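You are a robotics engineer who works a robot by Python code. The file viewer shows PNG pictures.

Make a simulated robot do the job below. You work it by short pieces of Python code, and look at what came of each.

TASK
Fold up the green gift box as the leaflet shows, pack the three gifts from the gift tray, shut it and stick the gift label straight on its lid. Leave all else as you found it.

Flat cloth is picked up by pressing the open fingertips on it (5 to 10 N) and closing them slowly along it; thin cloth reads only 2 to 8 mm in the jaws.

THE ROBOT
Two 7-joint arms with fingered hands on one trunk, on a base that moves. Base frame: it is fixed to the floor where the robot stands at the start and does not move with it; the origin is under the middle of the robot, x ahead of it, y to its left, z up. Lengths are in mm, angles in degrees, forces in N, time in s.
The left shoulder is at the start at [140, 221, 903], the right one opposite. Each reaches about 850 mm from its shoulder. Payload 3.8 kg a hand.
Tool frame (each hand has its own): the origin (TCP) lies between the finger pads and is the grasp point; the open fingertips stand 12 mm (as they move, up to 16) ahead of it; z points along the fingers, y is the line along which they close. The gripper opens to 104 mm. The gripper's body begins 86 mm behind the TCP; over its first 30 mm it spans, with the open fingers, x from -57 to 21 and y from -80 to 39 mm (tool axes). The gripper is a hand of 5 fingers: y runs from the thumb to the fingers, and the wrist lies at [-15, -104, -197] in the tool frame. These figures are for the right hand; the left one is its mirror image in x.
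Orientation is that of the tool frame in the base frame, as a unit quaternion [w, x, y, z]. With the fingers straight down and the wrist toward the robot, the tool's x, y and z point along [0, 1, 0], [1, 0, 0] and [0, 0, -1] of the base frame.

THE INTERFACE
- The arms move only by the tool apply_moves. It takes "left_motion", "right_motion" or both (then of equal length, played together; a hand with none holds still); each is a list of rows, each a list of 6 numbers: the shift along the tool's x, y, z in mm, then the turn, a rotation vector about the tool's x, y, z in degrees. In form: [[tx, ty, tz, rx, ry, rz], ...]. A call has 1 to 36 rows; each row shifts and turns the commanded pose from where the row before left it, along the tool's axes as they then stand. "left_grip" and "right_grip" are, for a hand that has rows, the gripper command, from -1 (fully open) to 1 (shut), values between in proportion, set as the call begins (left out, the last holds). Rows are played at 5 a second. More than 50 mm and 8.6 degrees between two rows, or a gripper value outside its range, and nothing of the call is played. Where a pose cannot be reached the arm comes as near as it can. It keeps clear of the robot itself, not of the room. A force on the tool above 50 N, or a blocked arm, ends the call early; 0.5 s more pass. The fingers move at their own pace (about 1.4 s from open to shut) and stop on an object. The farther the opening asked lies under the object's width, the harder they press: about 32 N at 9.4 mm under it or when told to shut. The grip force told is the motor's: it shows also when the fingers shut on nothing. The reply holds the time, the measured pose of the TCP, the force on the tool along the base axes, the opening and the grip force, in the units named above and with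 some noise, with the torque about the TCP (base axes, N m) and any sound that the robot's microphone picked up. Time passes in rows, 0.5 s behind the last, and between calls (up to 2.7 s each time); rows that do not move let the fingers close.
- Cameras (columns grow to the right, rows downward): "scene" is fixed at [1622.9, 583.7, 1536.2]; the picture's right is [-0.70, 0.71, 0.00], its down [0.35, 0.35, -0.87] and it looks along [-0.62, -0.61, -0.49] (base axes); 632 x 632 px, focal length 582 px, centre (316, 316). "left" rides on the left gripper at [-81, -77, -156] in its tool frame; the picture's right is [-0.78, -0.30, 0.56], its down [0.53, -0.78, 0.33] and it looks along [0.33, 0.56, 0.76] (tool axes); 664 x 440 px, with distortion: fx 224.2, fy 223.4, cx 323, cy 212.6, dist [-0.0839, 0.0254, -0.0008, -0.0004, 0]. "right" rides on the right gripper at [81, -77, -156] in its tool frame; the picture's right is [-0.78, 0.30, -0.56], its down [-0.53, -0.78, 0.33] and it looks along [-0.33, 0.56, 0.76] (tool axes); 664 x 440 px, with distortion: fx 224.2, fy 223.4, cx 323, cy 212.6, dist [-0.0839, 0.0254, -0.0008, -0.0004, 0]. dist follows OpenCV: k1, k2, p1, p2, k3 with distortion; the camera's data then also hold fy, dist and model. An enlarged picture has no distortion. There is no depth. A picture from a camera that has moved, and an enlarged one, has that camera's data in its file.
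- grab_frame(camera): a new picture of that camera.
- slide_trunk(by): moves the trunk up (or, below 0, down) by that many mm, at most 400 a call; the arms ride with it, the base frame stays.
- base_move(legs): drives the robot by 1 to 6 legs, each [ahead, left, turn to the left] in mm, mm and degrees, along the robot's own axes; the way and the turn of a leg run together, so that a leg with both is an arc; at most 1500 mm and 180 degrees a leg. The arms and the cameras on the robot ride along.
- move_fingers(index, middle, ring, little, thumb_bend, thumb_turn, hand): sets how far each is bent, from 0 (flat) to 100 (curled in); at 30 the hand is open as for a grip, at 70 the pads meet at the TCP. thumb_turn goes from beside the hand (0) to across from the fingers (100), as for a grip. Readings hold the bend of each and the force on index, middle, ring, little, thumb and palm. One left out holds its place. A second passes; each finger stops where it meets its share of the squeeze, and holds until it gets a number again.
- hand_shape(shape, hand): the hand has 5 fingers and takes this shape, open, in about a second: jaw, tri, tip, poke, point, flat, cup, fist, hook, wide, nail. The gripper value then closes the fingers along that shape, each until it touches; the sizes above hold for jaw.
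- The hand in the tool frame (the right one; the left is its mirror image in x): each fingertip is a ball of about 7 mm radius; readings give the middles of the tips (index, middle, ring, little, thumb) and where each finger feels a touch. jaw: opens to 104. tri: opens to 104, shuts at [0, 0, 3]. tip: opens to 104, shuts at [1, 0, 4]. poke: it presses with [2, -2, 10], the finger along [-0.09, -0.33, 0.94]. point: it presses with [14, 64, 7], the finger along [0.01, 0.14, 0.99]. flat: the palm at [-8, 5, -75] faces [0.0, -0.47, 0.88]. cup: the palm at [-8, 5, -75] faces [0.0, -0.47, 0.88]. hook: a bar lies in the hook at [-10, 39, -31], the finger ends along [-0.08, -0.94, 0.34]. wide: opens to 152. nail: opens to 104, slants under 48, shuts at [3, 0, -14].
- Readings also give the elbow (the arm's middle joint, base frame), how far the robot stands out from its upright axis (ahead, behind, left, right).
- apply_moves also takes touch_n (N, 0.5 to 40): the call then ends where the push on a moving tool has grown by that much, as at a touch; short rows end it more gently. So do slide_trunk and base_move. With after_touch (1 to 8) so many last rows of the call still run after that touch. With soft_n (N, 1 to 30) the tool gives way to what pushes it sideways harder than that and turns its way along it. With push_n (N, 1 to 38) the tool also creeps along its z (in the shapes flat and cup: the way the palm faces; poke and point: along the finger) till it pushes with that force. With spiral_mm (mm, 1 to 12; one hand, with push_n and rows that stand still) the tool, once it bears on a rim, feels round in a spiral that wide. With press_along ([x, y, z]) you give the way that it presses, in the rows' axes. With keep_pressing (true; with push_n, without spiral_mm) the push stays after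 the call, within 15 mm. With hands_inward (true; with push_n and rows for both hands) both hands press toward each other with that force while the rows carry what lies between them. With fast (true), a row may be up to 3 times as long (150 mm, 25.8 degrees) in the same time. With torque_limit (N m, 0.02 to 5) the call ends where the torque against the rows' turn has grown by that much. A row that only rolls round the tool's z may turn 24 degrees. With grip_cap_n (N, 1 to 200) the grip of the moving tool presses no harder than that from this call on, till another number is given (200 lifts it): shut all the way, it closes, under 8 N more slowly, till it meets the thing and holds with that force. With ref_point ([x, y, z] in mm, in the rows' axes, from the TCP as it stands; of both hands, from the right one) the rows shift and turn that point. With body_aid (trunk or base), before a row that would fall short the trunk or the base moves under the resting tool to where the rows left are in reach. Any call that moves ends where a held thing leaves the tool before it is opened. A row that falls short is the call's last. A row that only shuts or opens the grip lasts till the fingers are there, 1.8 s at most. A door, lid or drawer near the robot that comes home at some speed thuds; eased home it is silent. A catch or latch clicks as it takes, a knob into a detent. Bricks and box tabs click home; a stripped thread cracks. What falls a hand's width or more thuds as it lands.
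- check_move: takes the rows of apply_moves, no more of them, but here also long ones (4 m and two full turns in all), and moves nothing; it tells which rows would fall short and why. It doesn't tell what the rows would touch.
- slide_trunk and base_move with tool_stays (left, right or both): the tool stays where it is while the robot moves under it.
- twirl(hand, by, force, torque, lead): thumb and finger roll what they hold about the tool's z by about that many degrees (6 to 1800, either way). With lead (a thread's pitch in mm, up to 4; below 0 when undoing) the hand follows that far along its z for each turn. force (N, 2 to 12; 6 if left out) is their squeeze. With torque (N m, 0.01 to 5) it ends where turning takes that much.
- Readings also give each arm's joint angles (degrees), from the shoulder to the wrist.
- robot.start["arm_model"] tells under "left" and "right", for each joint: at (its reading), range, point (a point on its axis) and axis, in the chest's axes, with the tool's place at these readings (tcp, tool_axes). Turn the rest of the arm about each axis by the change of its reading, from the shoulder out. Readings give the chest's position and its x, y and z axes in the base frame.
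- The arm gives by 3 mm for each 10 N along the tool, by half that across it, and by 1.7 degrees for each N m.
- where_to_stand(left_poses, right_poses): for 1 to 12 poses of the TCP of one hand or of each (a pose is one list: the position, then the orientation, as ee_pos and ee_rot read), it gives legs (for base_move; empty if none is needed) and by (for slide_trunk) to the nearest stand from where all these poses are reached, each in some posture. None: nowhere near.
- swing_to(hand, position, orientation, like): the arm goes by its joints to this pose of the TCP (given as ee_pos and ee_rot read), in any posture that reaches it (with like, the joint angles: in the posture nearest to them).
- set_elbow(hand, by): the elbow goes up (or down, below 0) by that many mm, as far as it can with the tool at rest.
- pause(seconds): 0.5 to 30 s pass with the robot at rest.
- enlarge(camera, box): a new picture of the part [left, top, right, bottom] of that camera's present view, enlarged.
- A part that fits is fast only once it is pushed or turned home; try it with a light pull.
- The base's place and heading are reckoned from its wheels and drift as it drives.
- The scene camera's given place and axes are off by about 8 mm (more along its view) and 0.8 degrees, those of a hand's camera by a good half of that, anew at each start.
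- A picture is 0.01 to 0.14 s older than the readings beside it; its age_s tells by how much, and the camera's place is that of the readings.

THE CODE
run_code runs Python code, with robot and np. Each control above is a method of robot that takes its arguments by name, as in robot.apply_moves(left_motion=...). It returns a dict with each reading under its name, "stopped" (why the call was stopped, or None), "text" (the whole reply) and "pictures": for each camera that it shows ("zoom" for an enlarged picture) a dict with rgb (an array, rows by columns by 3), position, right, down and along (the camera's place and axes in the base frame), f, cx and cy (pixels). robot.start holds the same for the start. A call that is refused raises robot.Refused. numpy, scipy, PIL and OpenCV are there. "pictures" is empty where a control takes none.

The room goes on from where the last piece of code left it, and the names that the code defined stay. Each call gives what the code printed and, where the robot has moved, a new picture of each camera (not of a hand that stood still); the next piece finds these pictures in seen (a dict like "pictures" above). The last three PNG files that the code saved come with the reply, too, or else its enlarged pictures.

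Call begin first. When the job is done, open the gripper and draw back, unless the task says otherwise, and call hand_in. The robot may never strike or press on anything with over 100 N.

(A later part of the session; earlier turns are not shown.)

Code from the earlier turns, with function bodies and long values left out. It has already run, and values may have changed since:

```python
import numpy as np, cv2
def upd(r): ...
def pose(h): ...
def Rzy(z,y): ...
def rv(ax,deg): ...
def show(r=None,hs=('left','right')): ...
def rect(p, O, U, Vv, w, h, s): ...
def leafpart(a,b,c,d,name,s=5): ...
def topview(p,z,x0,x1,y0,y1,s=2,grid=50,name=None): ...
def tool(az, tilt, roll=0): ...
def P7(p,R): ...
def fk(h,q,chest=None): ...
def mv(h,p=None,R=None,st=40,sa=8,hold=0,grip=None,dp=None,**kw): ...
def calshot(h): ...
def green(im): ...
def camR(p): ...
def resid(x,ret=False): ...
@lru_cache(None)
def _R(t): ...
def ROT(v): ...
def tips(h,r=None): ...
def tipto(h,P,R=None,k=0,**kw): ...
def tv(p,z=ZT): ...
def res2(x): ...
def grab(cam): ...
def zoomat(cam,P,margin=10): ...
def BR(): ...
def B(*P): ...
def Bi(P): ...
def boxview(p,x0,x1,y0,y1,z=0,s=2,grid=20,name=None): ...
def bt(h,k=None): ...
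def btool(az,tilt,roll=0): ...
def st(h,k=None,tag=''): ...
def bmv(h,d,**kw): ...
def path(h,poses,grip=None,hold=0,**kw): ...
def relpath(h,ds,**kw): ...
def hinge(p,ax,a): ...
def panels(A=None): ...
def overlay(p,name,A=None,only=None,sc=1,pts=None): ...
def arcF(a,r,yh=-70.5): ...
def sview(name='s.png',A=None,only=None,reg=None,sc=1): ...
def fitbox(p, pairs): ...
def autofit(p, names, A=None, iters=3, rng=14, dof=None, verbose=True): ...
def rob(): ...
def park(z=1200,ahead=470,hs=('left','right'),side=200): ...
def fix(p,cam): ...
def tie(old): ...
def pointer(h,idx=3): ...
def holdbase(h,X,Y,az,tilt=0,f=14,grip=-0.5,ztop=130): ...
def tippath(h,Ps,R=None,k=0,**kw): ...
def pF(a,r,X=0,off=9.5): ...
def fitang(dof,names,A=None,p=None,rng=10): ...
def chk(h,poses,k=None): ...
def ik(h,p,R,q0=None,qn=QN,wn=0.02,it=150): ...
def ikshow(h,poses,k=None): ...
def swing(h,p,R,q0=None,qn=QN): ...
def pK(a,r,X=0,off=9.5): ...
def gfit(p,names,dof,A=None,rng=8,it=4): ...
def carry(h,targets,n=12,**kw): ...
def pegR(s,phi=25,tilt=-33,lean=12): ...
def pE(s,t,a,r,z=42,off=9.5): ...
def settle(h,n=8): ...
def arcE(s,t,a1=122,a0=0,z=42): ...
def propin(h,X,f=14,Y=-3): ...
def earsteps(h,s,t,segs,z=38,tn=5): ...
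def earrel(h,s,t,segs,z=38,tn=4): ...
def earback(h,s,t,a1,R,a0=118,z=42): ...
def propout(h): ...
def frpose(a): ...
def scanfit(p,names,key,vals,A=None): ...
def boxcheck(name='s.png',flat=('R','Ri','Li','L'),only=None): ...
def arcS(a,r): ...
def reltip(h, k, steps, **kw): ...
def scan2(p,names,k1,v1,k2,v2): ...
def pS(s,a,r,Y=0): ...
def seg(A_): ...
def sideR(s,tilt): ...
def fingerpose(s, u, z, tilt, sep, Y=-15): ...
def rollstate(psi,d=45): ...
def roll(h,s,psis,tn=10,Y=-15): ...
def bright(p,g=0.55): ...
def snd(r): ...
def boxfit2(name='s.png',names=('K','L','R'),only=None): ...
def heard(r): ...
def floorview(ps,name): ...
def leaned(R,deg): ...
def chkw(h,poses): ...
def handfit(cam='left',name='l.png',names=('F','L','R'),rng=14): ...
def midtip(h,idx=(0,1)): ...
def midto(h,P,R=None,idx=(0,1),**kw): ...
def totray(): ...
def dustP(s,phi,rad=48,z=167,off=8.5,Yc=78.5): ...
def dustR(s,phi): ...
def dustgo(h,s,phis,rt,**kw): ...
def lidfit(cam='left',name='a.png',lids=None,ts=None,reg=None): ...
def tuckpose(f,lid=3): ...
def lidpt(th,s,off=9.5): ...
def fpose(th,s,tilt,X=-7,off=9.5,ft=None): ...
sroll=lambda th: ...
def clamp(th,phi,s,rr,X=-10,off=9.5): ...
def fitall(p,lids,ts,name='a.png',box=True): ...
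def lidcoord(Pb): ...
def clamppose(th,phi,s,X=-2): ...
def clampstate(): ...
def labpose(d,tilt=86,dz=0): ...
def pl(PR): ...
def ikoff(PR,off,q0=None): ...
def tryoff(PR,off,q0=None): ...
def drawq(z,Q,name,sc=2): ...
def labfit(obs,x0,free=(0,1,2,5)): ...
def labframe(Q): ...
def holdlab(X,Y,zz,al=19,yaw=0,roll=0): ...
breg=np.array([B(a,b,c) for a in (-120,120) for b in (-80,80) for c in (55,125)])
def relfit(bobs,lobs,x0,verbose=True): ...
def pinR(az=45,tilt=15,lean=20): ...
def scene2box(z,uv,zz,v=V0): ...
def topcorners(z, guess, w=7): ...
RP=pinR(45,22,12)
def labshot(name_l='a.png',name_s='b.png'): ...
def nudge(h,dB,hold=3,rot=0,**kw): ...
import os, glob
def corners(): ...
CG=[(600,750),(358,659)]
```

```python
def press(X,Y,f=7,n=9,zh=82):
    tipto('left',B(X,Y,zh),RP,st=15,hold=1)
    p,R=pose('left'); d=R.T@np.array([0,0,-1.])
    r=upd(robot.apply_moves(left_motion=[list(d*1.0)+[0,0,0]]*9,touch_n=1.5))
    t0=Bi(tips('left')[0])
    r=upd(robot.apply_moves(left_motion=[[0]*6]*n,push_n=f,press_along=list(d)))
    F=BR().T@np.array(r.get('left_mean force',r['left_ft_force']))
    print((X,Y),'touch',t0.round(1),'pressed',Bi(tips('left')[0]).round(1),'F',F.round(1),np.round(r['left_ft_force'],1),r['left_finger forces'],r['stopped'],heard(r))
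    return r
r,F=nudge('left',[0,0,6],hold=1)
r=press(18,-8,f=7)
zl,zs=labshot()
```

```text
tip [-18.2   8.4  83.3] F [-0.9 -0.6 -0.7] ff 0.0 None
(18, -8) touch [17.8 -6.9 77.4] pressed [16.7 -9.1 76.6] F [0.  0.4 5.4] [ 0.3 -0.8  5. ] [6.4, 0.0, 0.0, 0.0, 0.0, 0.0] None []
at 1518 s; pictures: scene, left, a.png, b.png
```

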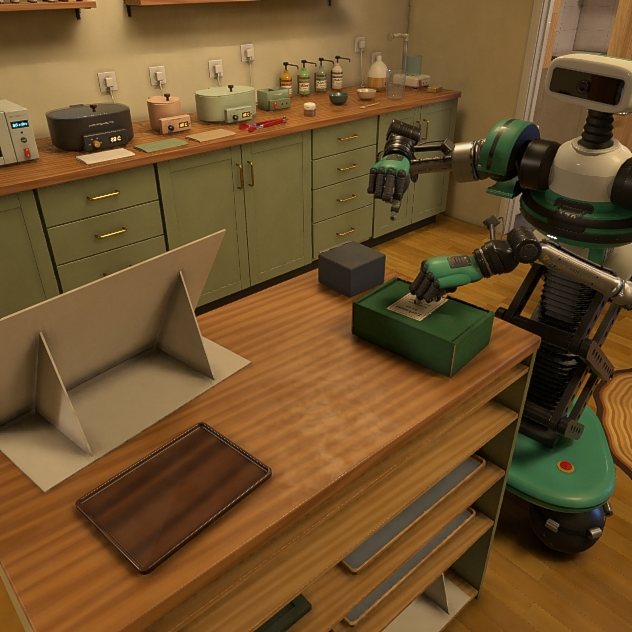

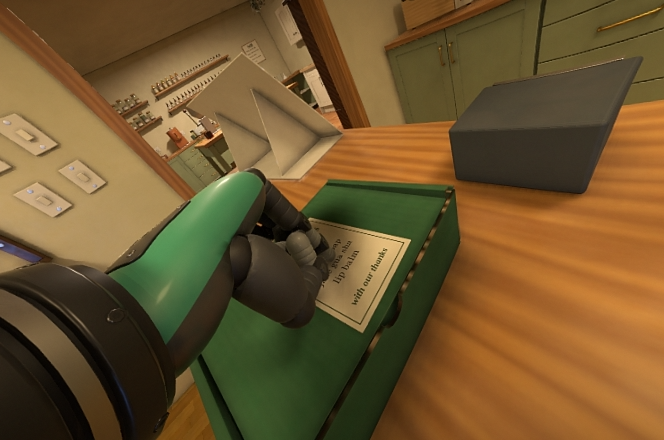

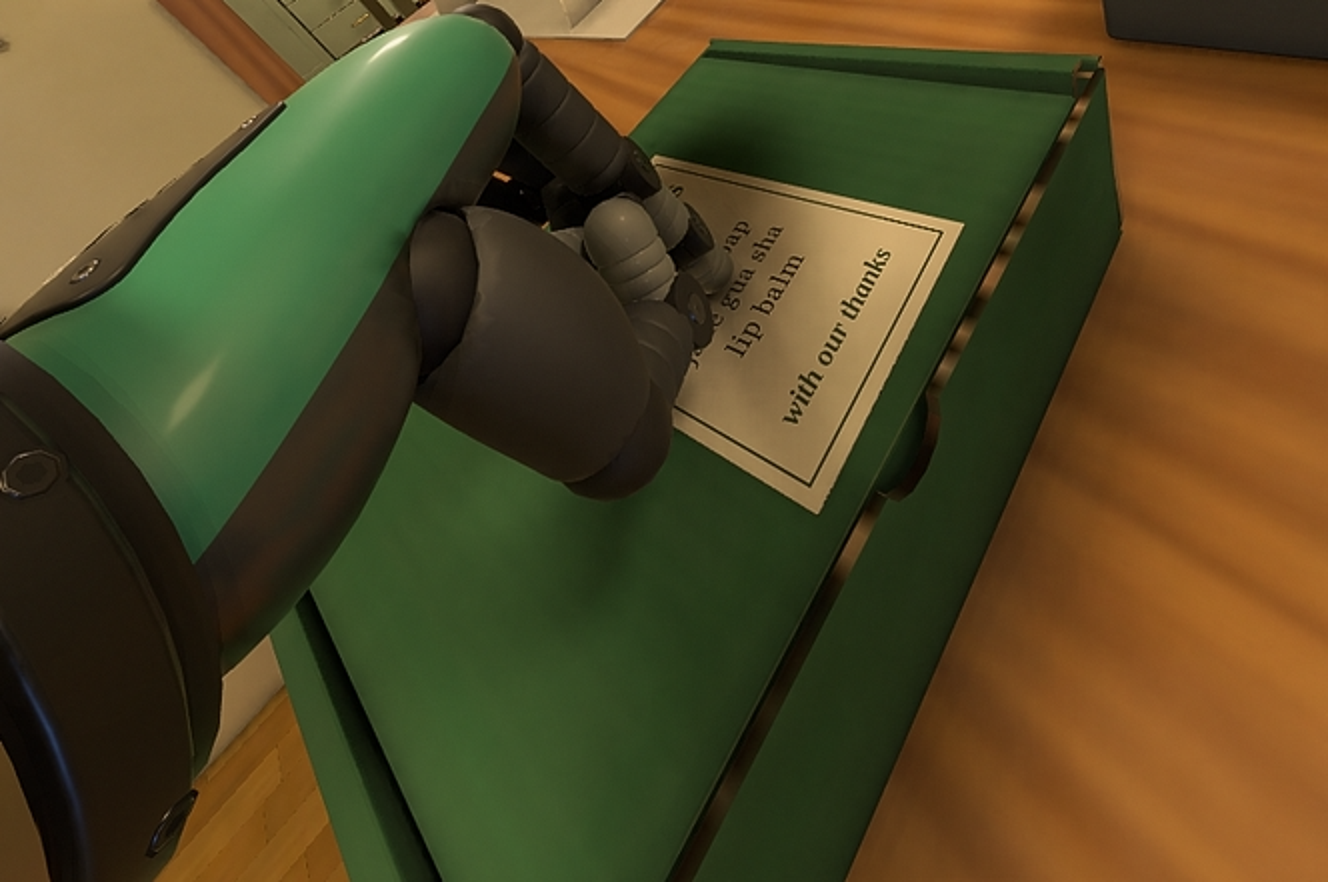

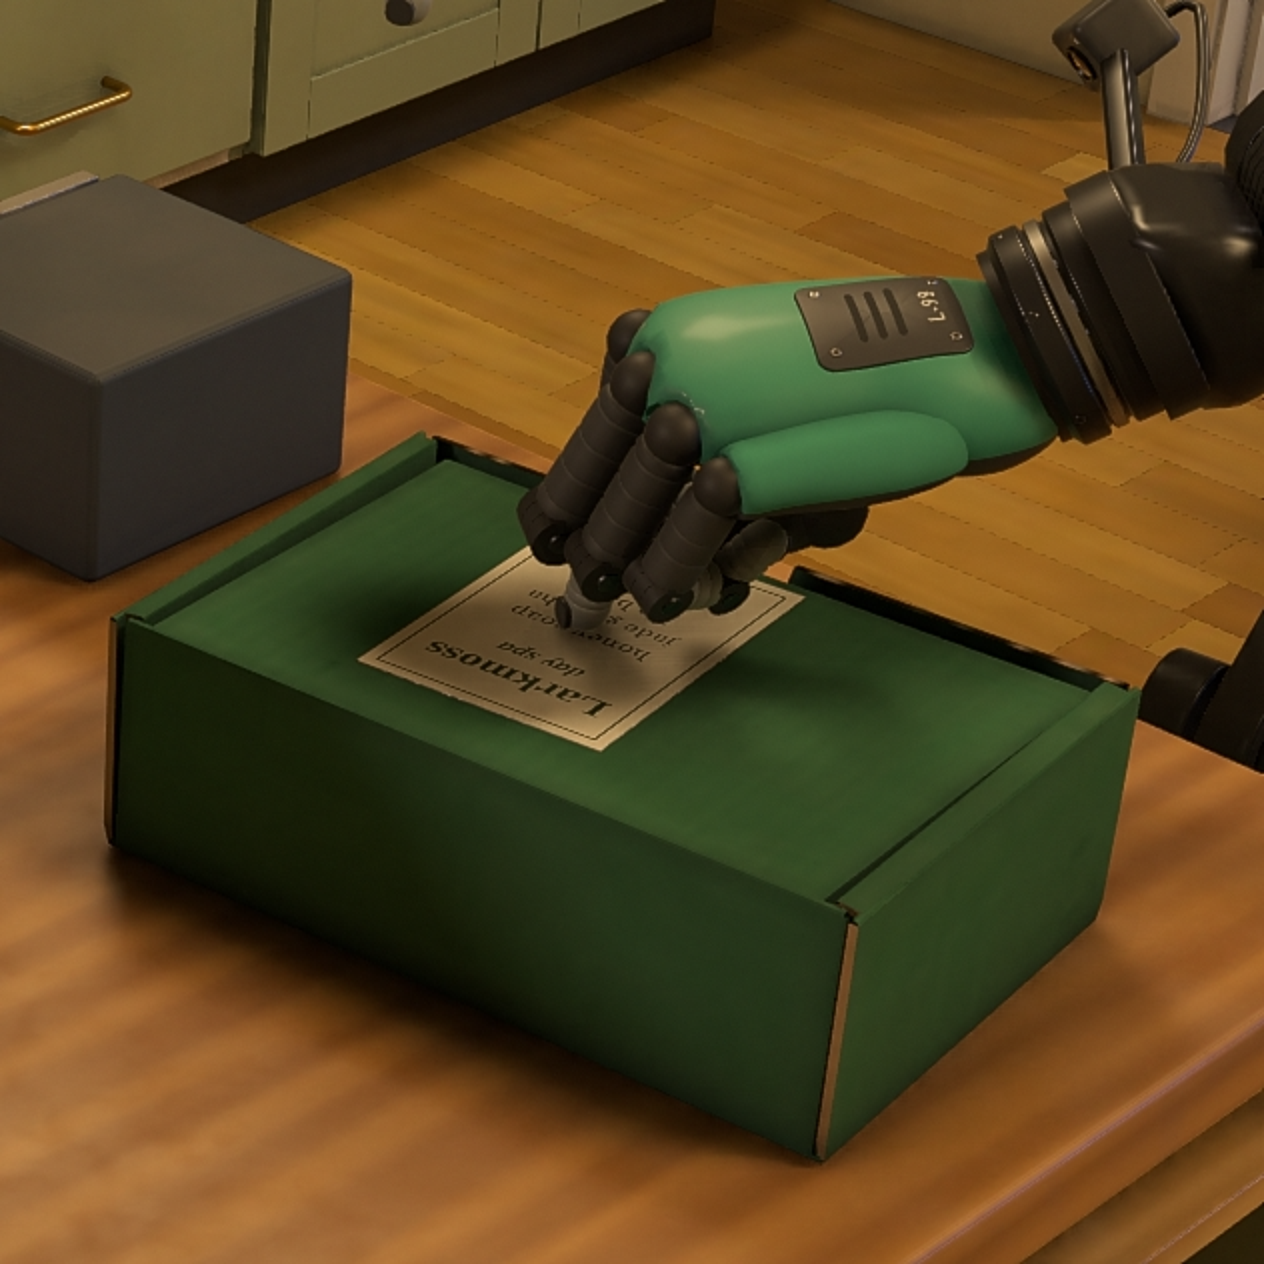

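```python
Rz=rv(np.array([0,0,1.]),2.5)
spots=[(0,0),(0,22),(0,46),(27,46),(27,22),(27,0),(27,-22),(27,-46),(0,-46),(0,-22),(-27,-46),(-27,-22),(-27,0),(-27,22),(-27,46)]
for u,v in spots:
    p,R=pose('left'); d=R.T@np.array([0,0,1.])
    upd(robot.apply_moves(left_motion=[list(d*4.5)+[0,0,0]]*2))
    q=Rz@np.array([u,v,0.])+[18,-8,0]
    r=press(round(q[0],1),round(q[1],1),f=9 if (u,v)!=(0,0) else 11,n=10,zh=82+q[1]*0.025)
    if r['stopped']: break
mv('left',dp=[0,0,25],st=10,hold=2)
zl,zs=labshot()
```

```text
(np.float64(18.0), np.float64(-8.0)) touch [20.4 -6.2 77.6] pressed [18.1 -8.  77.2] F [0.4 1.4 9.5] [ 0.6  0.8 11.6] [11.8, 0.0, 0.1, 0.0, 0.0, 0.0] None []
(np.float64(17.0), np.float64(14.0)) touch [16.6 11.9 77.5] pressed [19.1 15.8 80.6] F [-1.7 -1.8  7.8] [-2.7  1.5  9.4] [9.2, 0.0, 0.1, 0.1, 0.1, 0.0] None []
(np.float64(16.0), np.float64(38.0)) touch [14.1 37.8 80.1] pressed [13.2 36.2 79.3] F [-1.1 -0.   7.7] [-0.2  1.6  9. ] [8.9, 0.0, 0.0, 0.1, 0.0, 0.0] None []
(np.float64(43.0), np.float64(39.1)) touch [40.9 38.  78.9] pressed [43.5 38.  78.2] F [-0.8  0.1  7.2] [-0.6  0.7 10.4] [9.0, 0.0, 0.0, 0.0, 0.0, 0.1] None []
(np.float64(44.0), np.float64(15.2)) touch [46.  15.4 78.2] pressed [44.7 15.9 77.6] F [-0.4  0.2  7.7] [ 0.8 -0.2  8.5] [8.8, 0.1, 0.0, 0.0, 0.1, 0.1] None []
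(np.float64(45.0), np.float64(-6.8)) touch [46.9 -5.4 75.4] pressed [ 43.7 -10.2  76. ] F [0.6 1.4 7.9] [ 2.  -1.4  8.9] [8.7, 0.0, 0.0, 0.1, 0.1, 0.0] None []
(np.float64(45.9), np.float64(-28.8)) touch [ 50.5 -25.3  79. ] pressed [ 51.9 -25.5  76.7] F [-0.4  0.4  7.9] [ 1.7 -0.1  8.4] [8.2, 0.0, 0.0, 0.1, 0.0, 0.0] None []
(np.float64(47.0), np.float64(-52.8)) touch [ 48.9 -52.4  76.9] pressed [ 49.7 -52.2  77.5] F [-0.1  0.4  7.6] [-0.5 -0.6  8.9] [8.6, 0.0, 0.1, 0.0, 0.0, 0.0] None []
(np.float64(20.0), np.float64(-54.0)) touch [ 22.3 -53.4  76.3] pressed [ 22.2 -53.4  76.3] F [-0.7 -0.3  7.8] [1.1 0.9 8.8] [9.1, 0.0, 0.0, 0.0, 0.0, 0.0] None []
(np.float64(19.0), np.float64(-30.0)) touch [ 19.4 -29.4  77.4] pressed [ 20.5 -30.4  76.1] F [-0.5 -0.4  7.8] [-1.9  1.2  9.3] [8.8, 0.0, 0.1, 0.1, 0.0, 0.1] None []
(np.float64(-7.0), np.float64(-55.1)) touch [ -8.9 -55.1  76.6] pressed [ -8.9 -55.2  76.1] F [-0.7 -0.5  7.8] [-0.6  1.1  9.9] [9.3, 0.1, 0.1, 0.0, 0.0, 0.0] None []
(np.float64(-8.0), np.float64(-31.2)) touch [ -8.9 -30.5  77.9] pressed [ -7.1 -29.7  78.1] F [-0.3 -0.1  7.8] [ 2.6 -0.5  9.4] [10.0, 0.1, 0.0, 0.1, 0.1, 0.1] None []
(np.float64(-9.0), np.float64(-9.2)) touch [-7.5 -5.2 78.8] pressed [-6.9 -3.9 78.8] F [-0.8 -1.1  7.6] [-1.   0.5  9.4] [9.6, 0.1, 0.1, 0.0, 0.1, 0.0] None []
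(np.float64(-9.9), np.float64(12.8)) touch [-9.9 12.3 80.4] pressed [-10.1  12.1  80. ] F [-1.1 -0.2  7.7] [-0.7  1.2  9.1] [9.3, 0.0, 0.0, 0.0, 0.0, 0.1] None []
(np.float64(-11.0), np.float64(36.8)) touch [-12.2  37.3  79.1] pressed [-12.5  35.5  79. ] F [-0.6 -1.3  8. ] [-2.   1.7  9. ] [8.2, 0.0, 0.1, 0.0, 0.0, 0.0] None []
at 1609 s; pictures: scene, left, a.png, b.png
```

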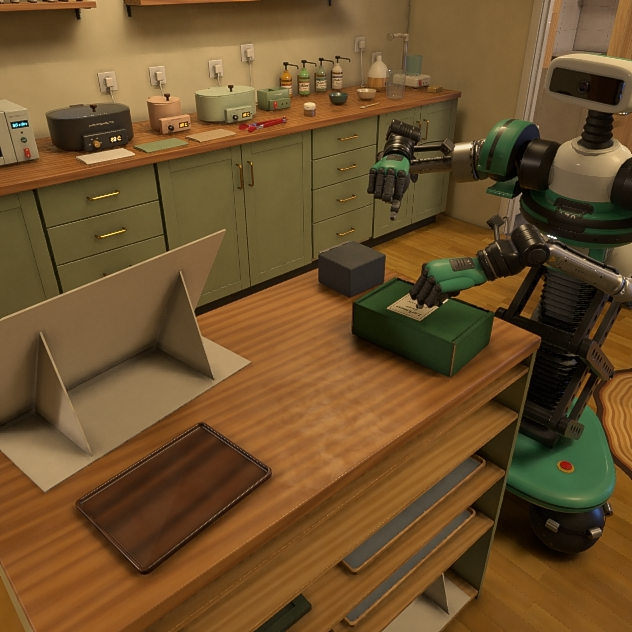

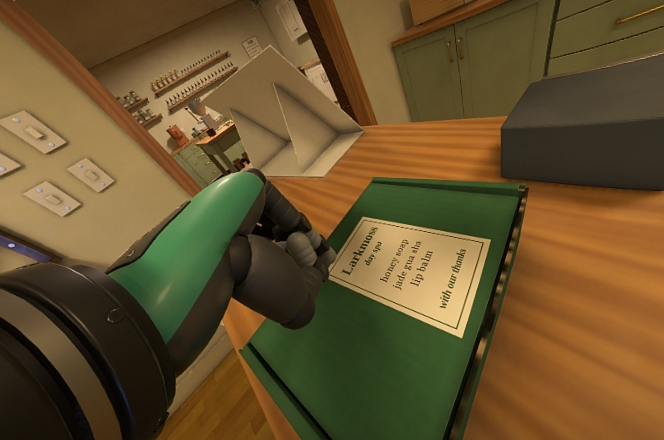

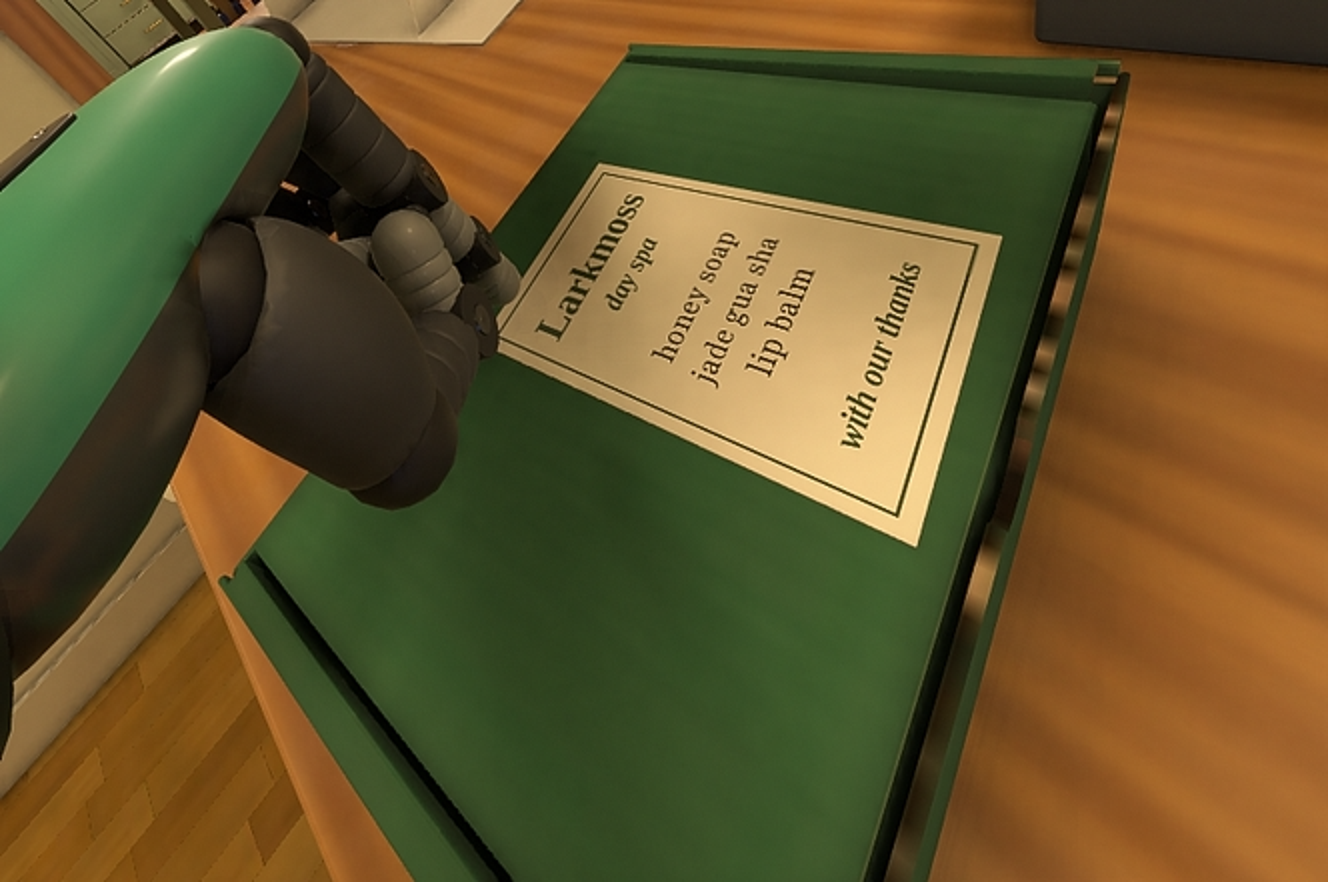

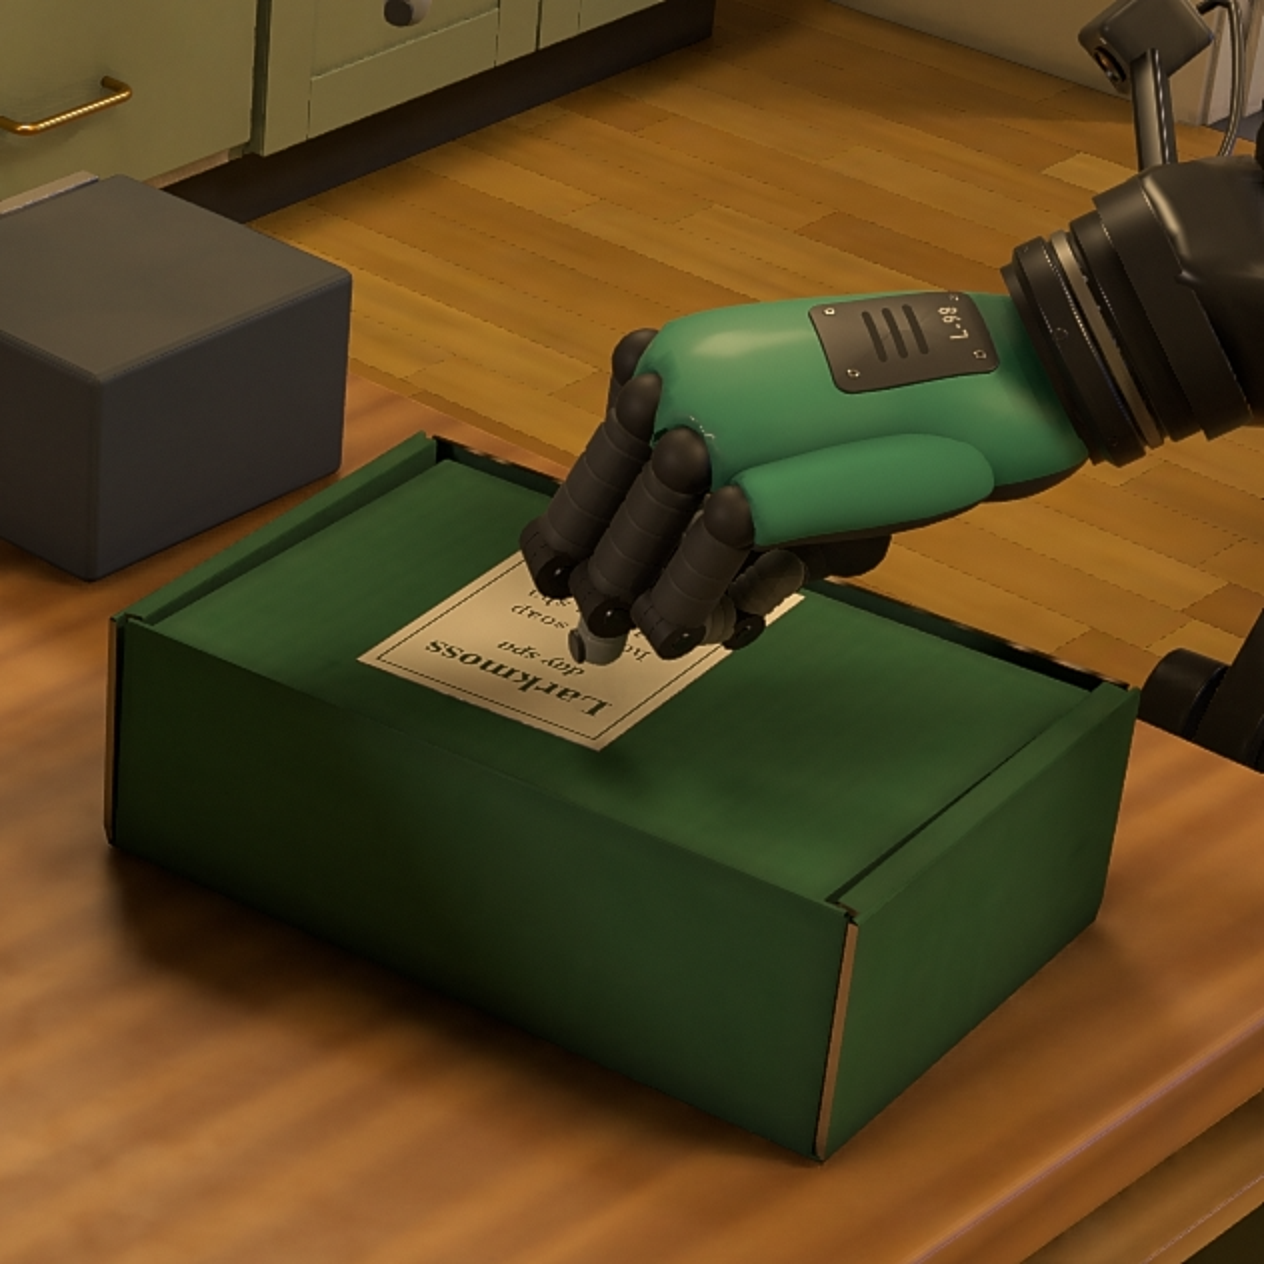

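```python
p,R=pose('left'); cam=p+R@np.array([-81,-77,-156.]); print('cam',Bi(cam).round(0),'look',(BR().T@(R@np.array([.33,.56,.76]))).round(2),'right',Bi(pose('right')[0]).round(0))
mv('left',dp=[0,0,70],st=25)
r=mv('left',dp=BR()@np.array([10,75,0.]),st=25,hold=3)
p,R=pose('left'); cam=p+R@np.array([-81,-77,-156.]); print('cam',Bi(cam).round(0),Bi(p).round(0),r['stopped'])
zl=zoomat('left',np.array([B(a,b,c) for a in (-125,125) for b in (-85,85) for c in (70,75)])); drawq(zl,[],'a.png')
import cv2
from PIL import Image
def rect(z,zz,name,s=4,W=135,H=100):
    xs=np.arange(-W,W,1/s); ys=np.arange(H,-H,-1/s); X,Y=np.meshgrid(xs,ys)
    Z=zz(X,Y) if callable(zz) else np.full_like(X,zz)
    P=B(np.stack([X,Y,Z],-1).reshape(-1,3))-np.array(z['position'])
    d=P@np.array(z['along']); u=(P@np.array(z['right']))/d*z['f']+z['cx']; v=(P@np.array(z['down']))/d*z['f']+z['cy']
    im=cv2.remap(z['rgb'],u.reshape(X.shape).astype('f4'),v.reshape(X.shape).astype('f4'),cv2.INTER_CUBIC)
    Image.fromarray(im).save(name); return im
im=rect(zl,lambda X,Y:70+Y*0.03,'c.png')
```

```text
cam [-67. -93. 230.] look [ 0.4  0.7 -0.6] right [131. -68. 211.]
cam [-57. -17. 299.] [ -3. 112. 168.] None
at 1611 s; pictures: scene, left, a.png, c.png
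```

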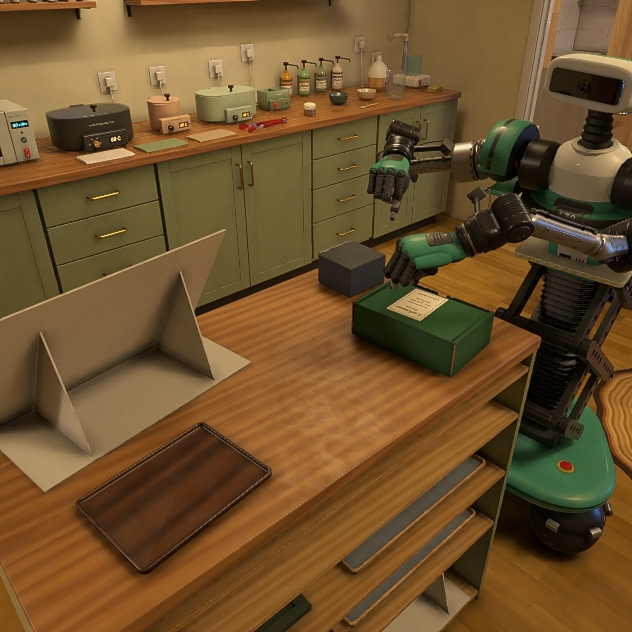

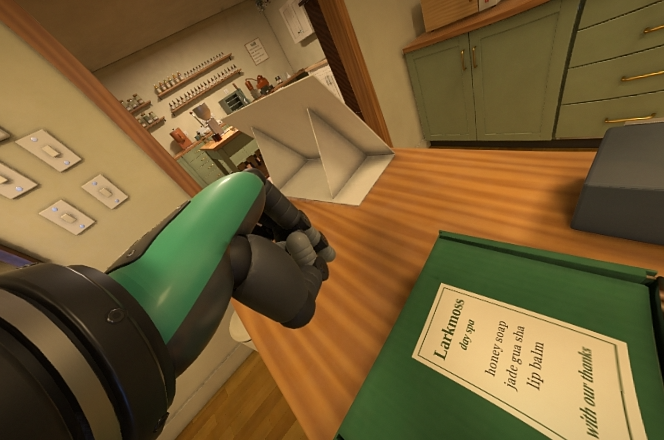

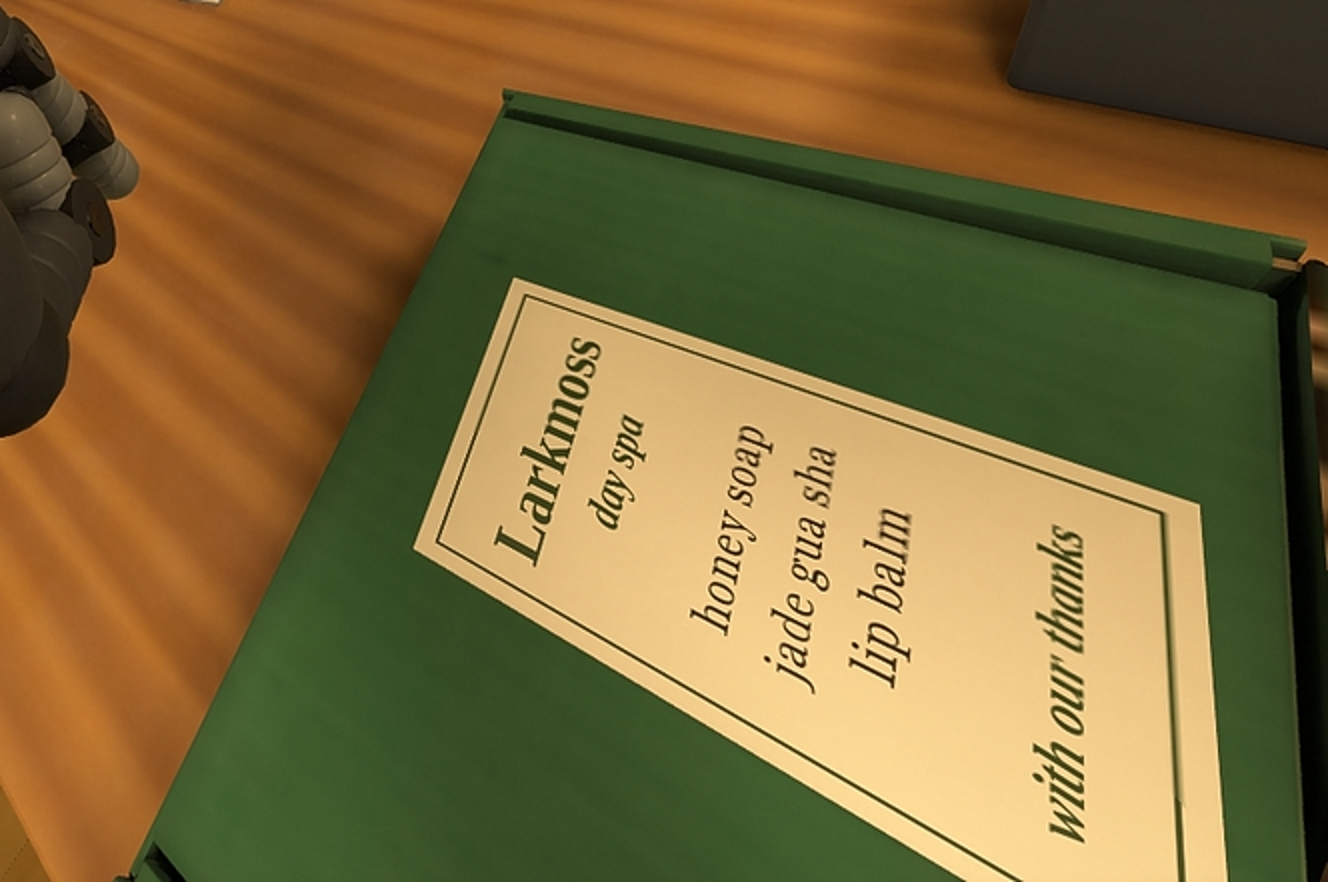

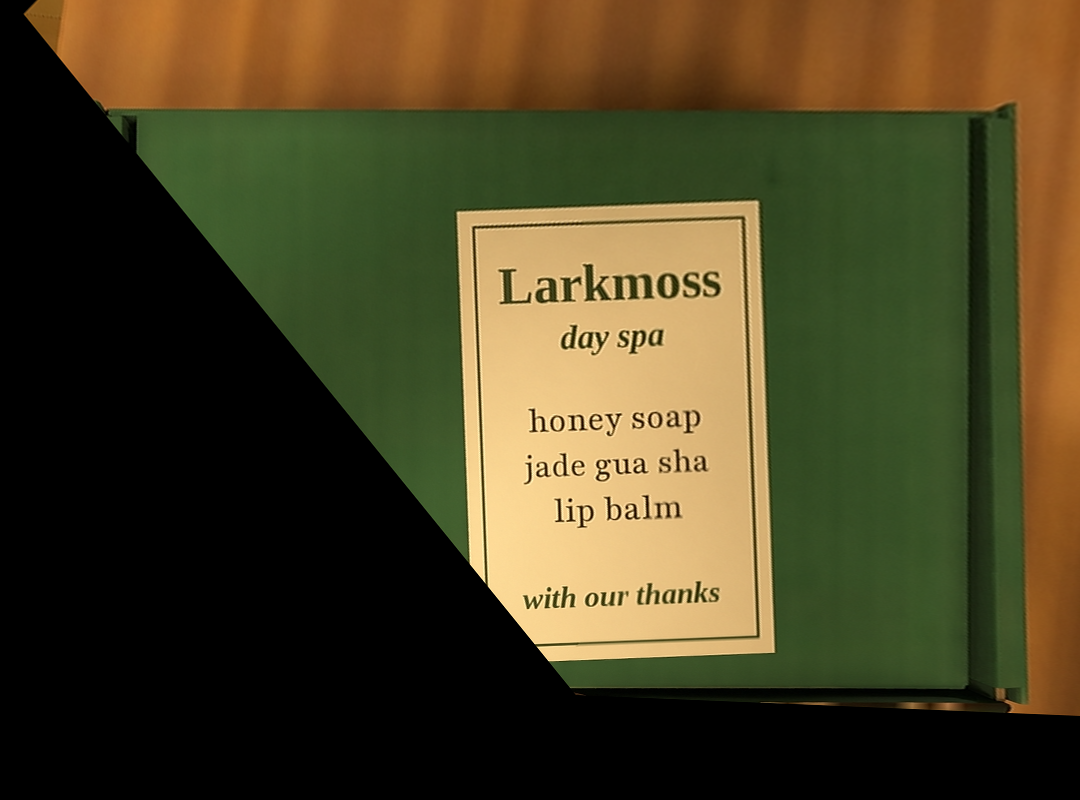

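```python
r=mv('left',B(-60,20,220),st=30); print(r['stopped'])
r=mv('left',B(-130,-130,240),st=30,hold=2); print(r['stopped'],Bi(pose('left')[0]).round(0))
r=mv('right',B(150,-130,250),st=30,hold=2,grip_cap_n=200); print(r['stopped'],Bi(pose('right')[0]).round(0))
for h in ('left','right'):
    upd(robot.hand_shape(shape='jaw',hand=h))
r=upd(robot.apply_moves(left_motion=[[0]*6]*5,right_motion=[[0]*6]*5,left_grip=-1,right_grip=-1))
print(r['left_opening'],r['right_opening'],r['left_mean force'],r['right_mean force'],r['stopped'])
r=upd(robot.pause(seconds=20))
s1=robot.grab_frame(camera='scene')['pictures']['scene']['rgb']; s0=robot.start['pictures']['scene']['rgb']
Image.fromarray(np.hstack([s0,s1])).save('c.png')
zs=zoomat('scene',breg); drawq(zs,[],'b.png')
zl=zoomat('left',np.array([B(a,b,c) for a in (-125,125) for b in (-85,85) for c in (0,75)])); drawq(zl,[],'a.png')
```

```text
None
None [-128. -130.  240.]
None [ 151. -131.  248.]
98.8 101.8 [-0.08, 0.04, -0.16] [0.19, 0.03, -0.23] None
at 1640 s; pictures: scene, right, left, c.png, b.png, a.png
```

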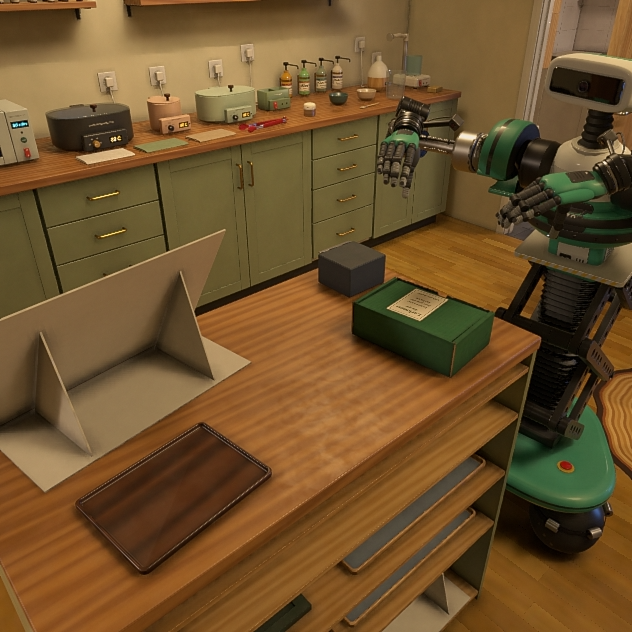

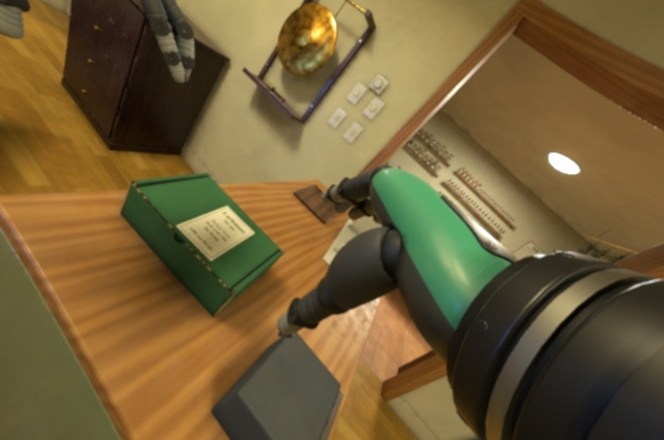

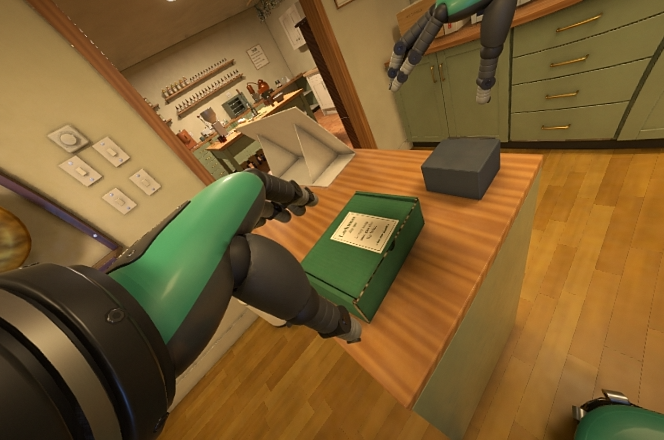

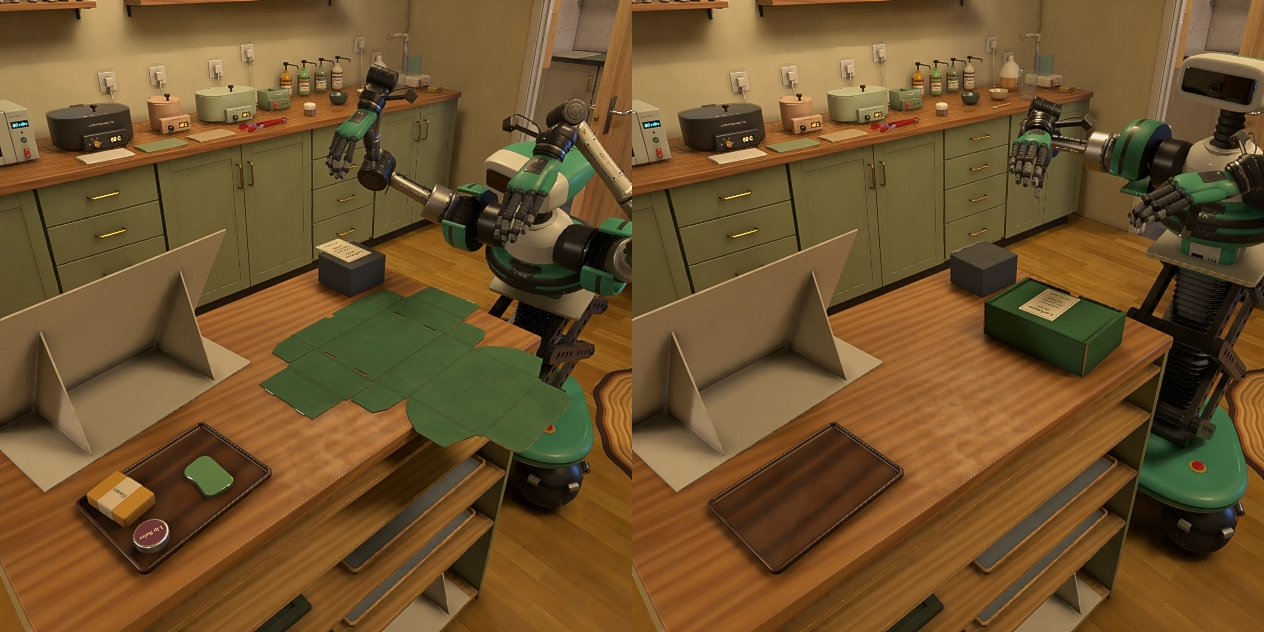

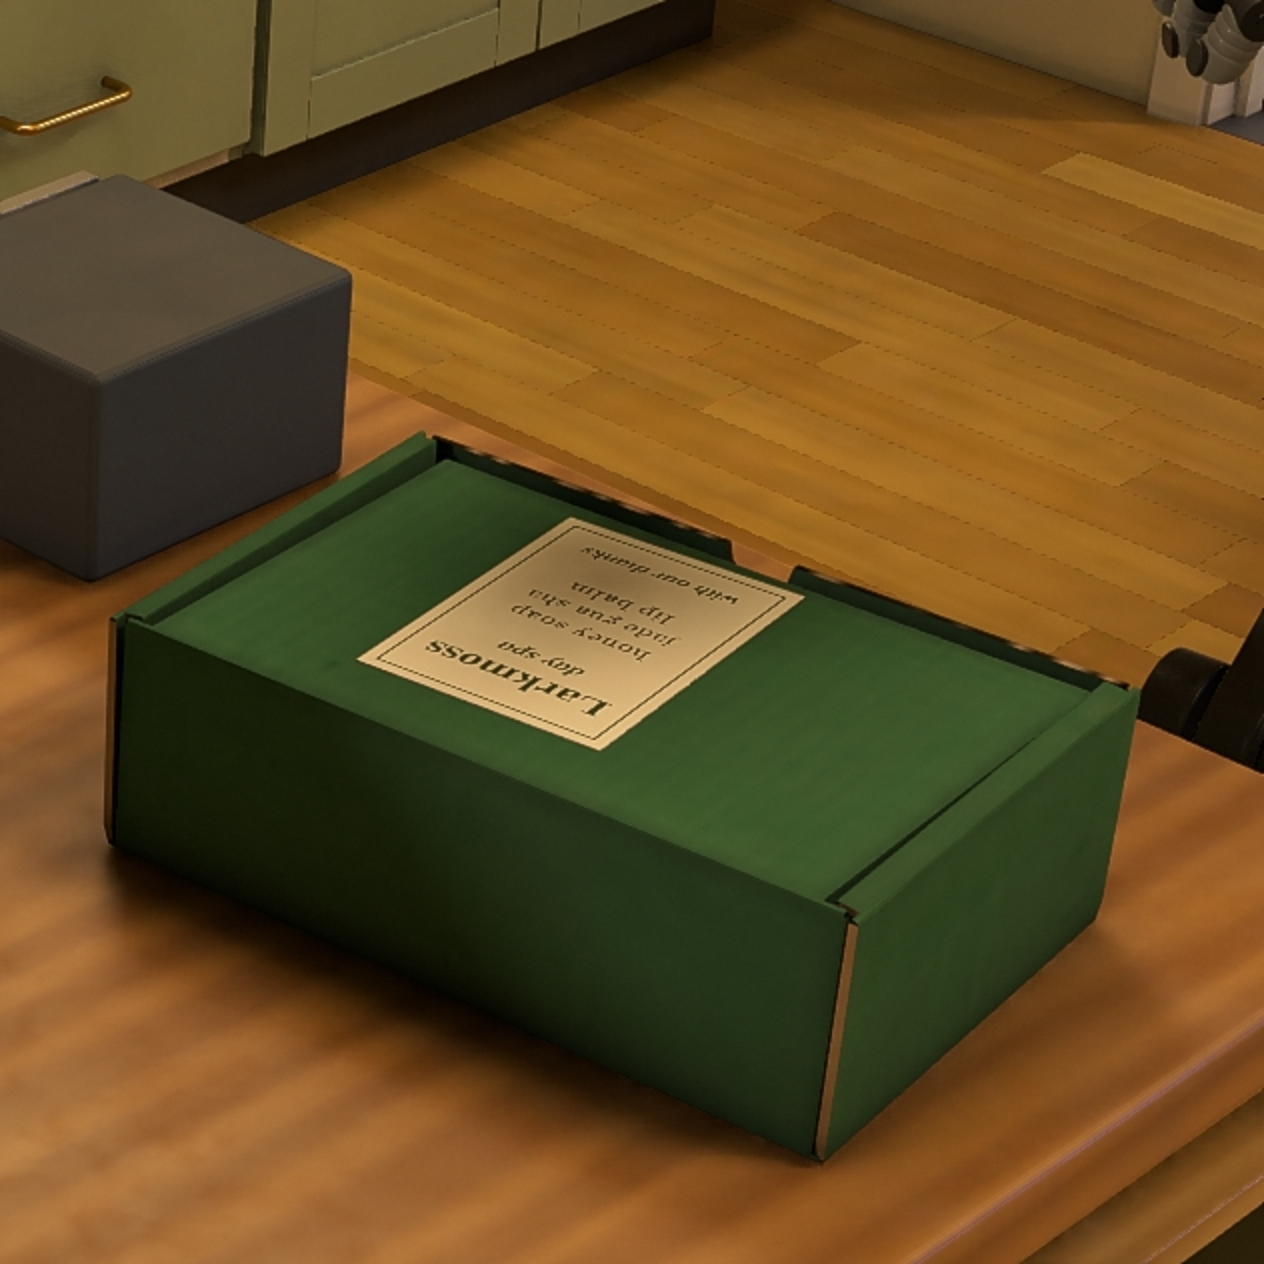

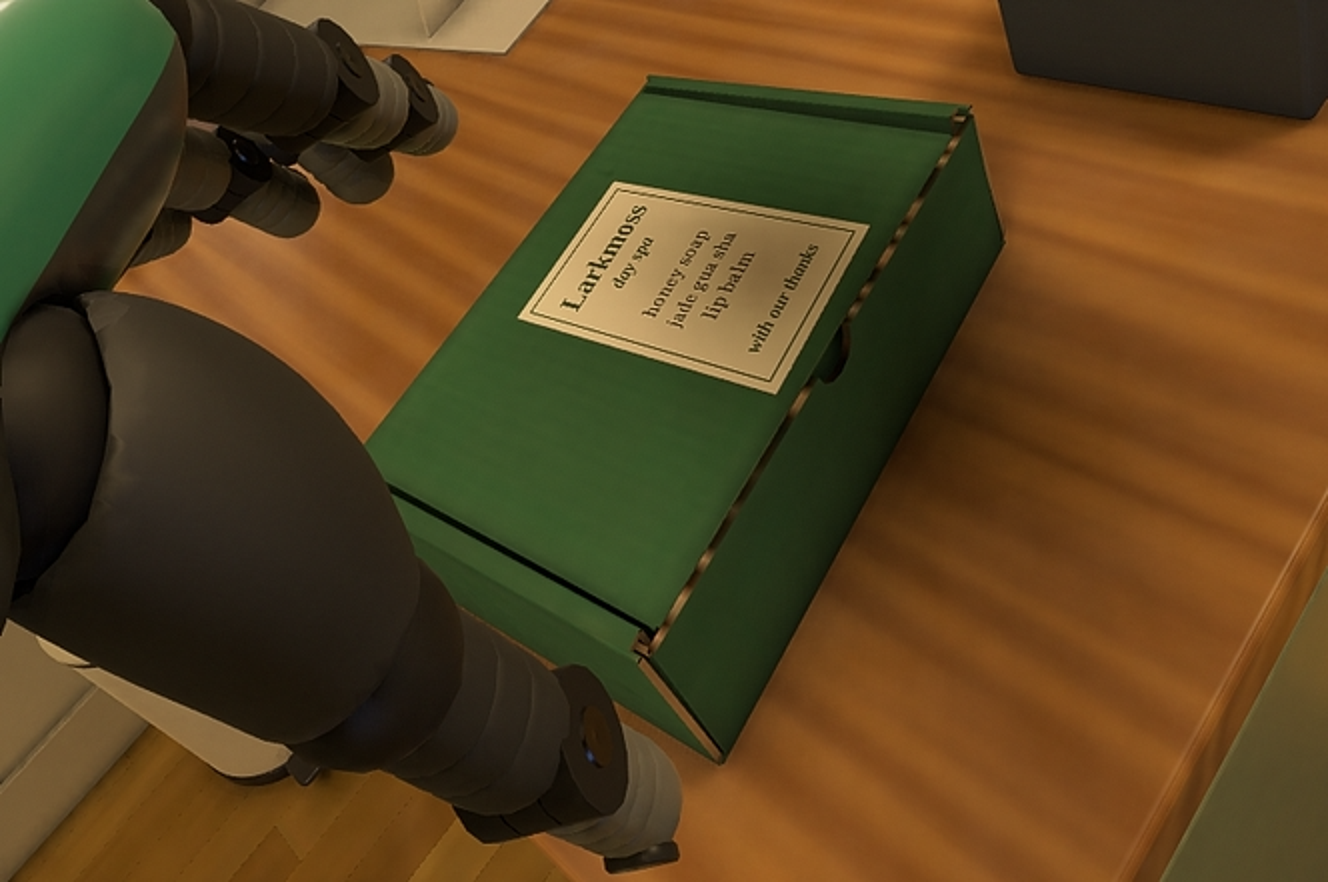

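Request:
hand_in()

```text
Handed in.
```

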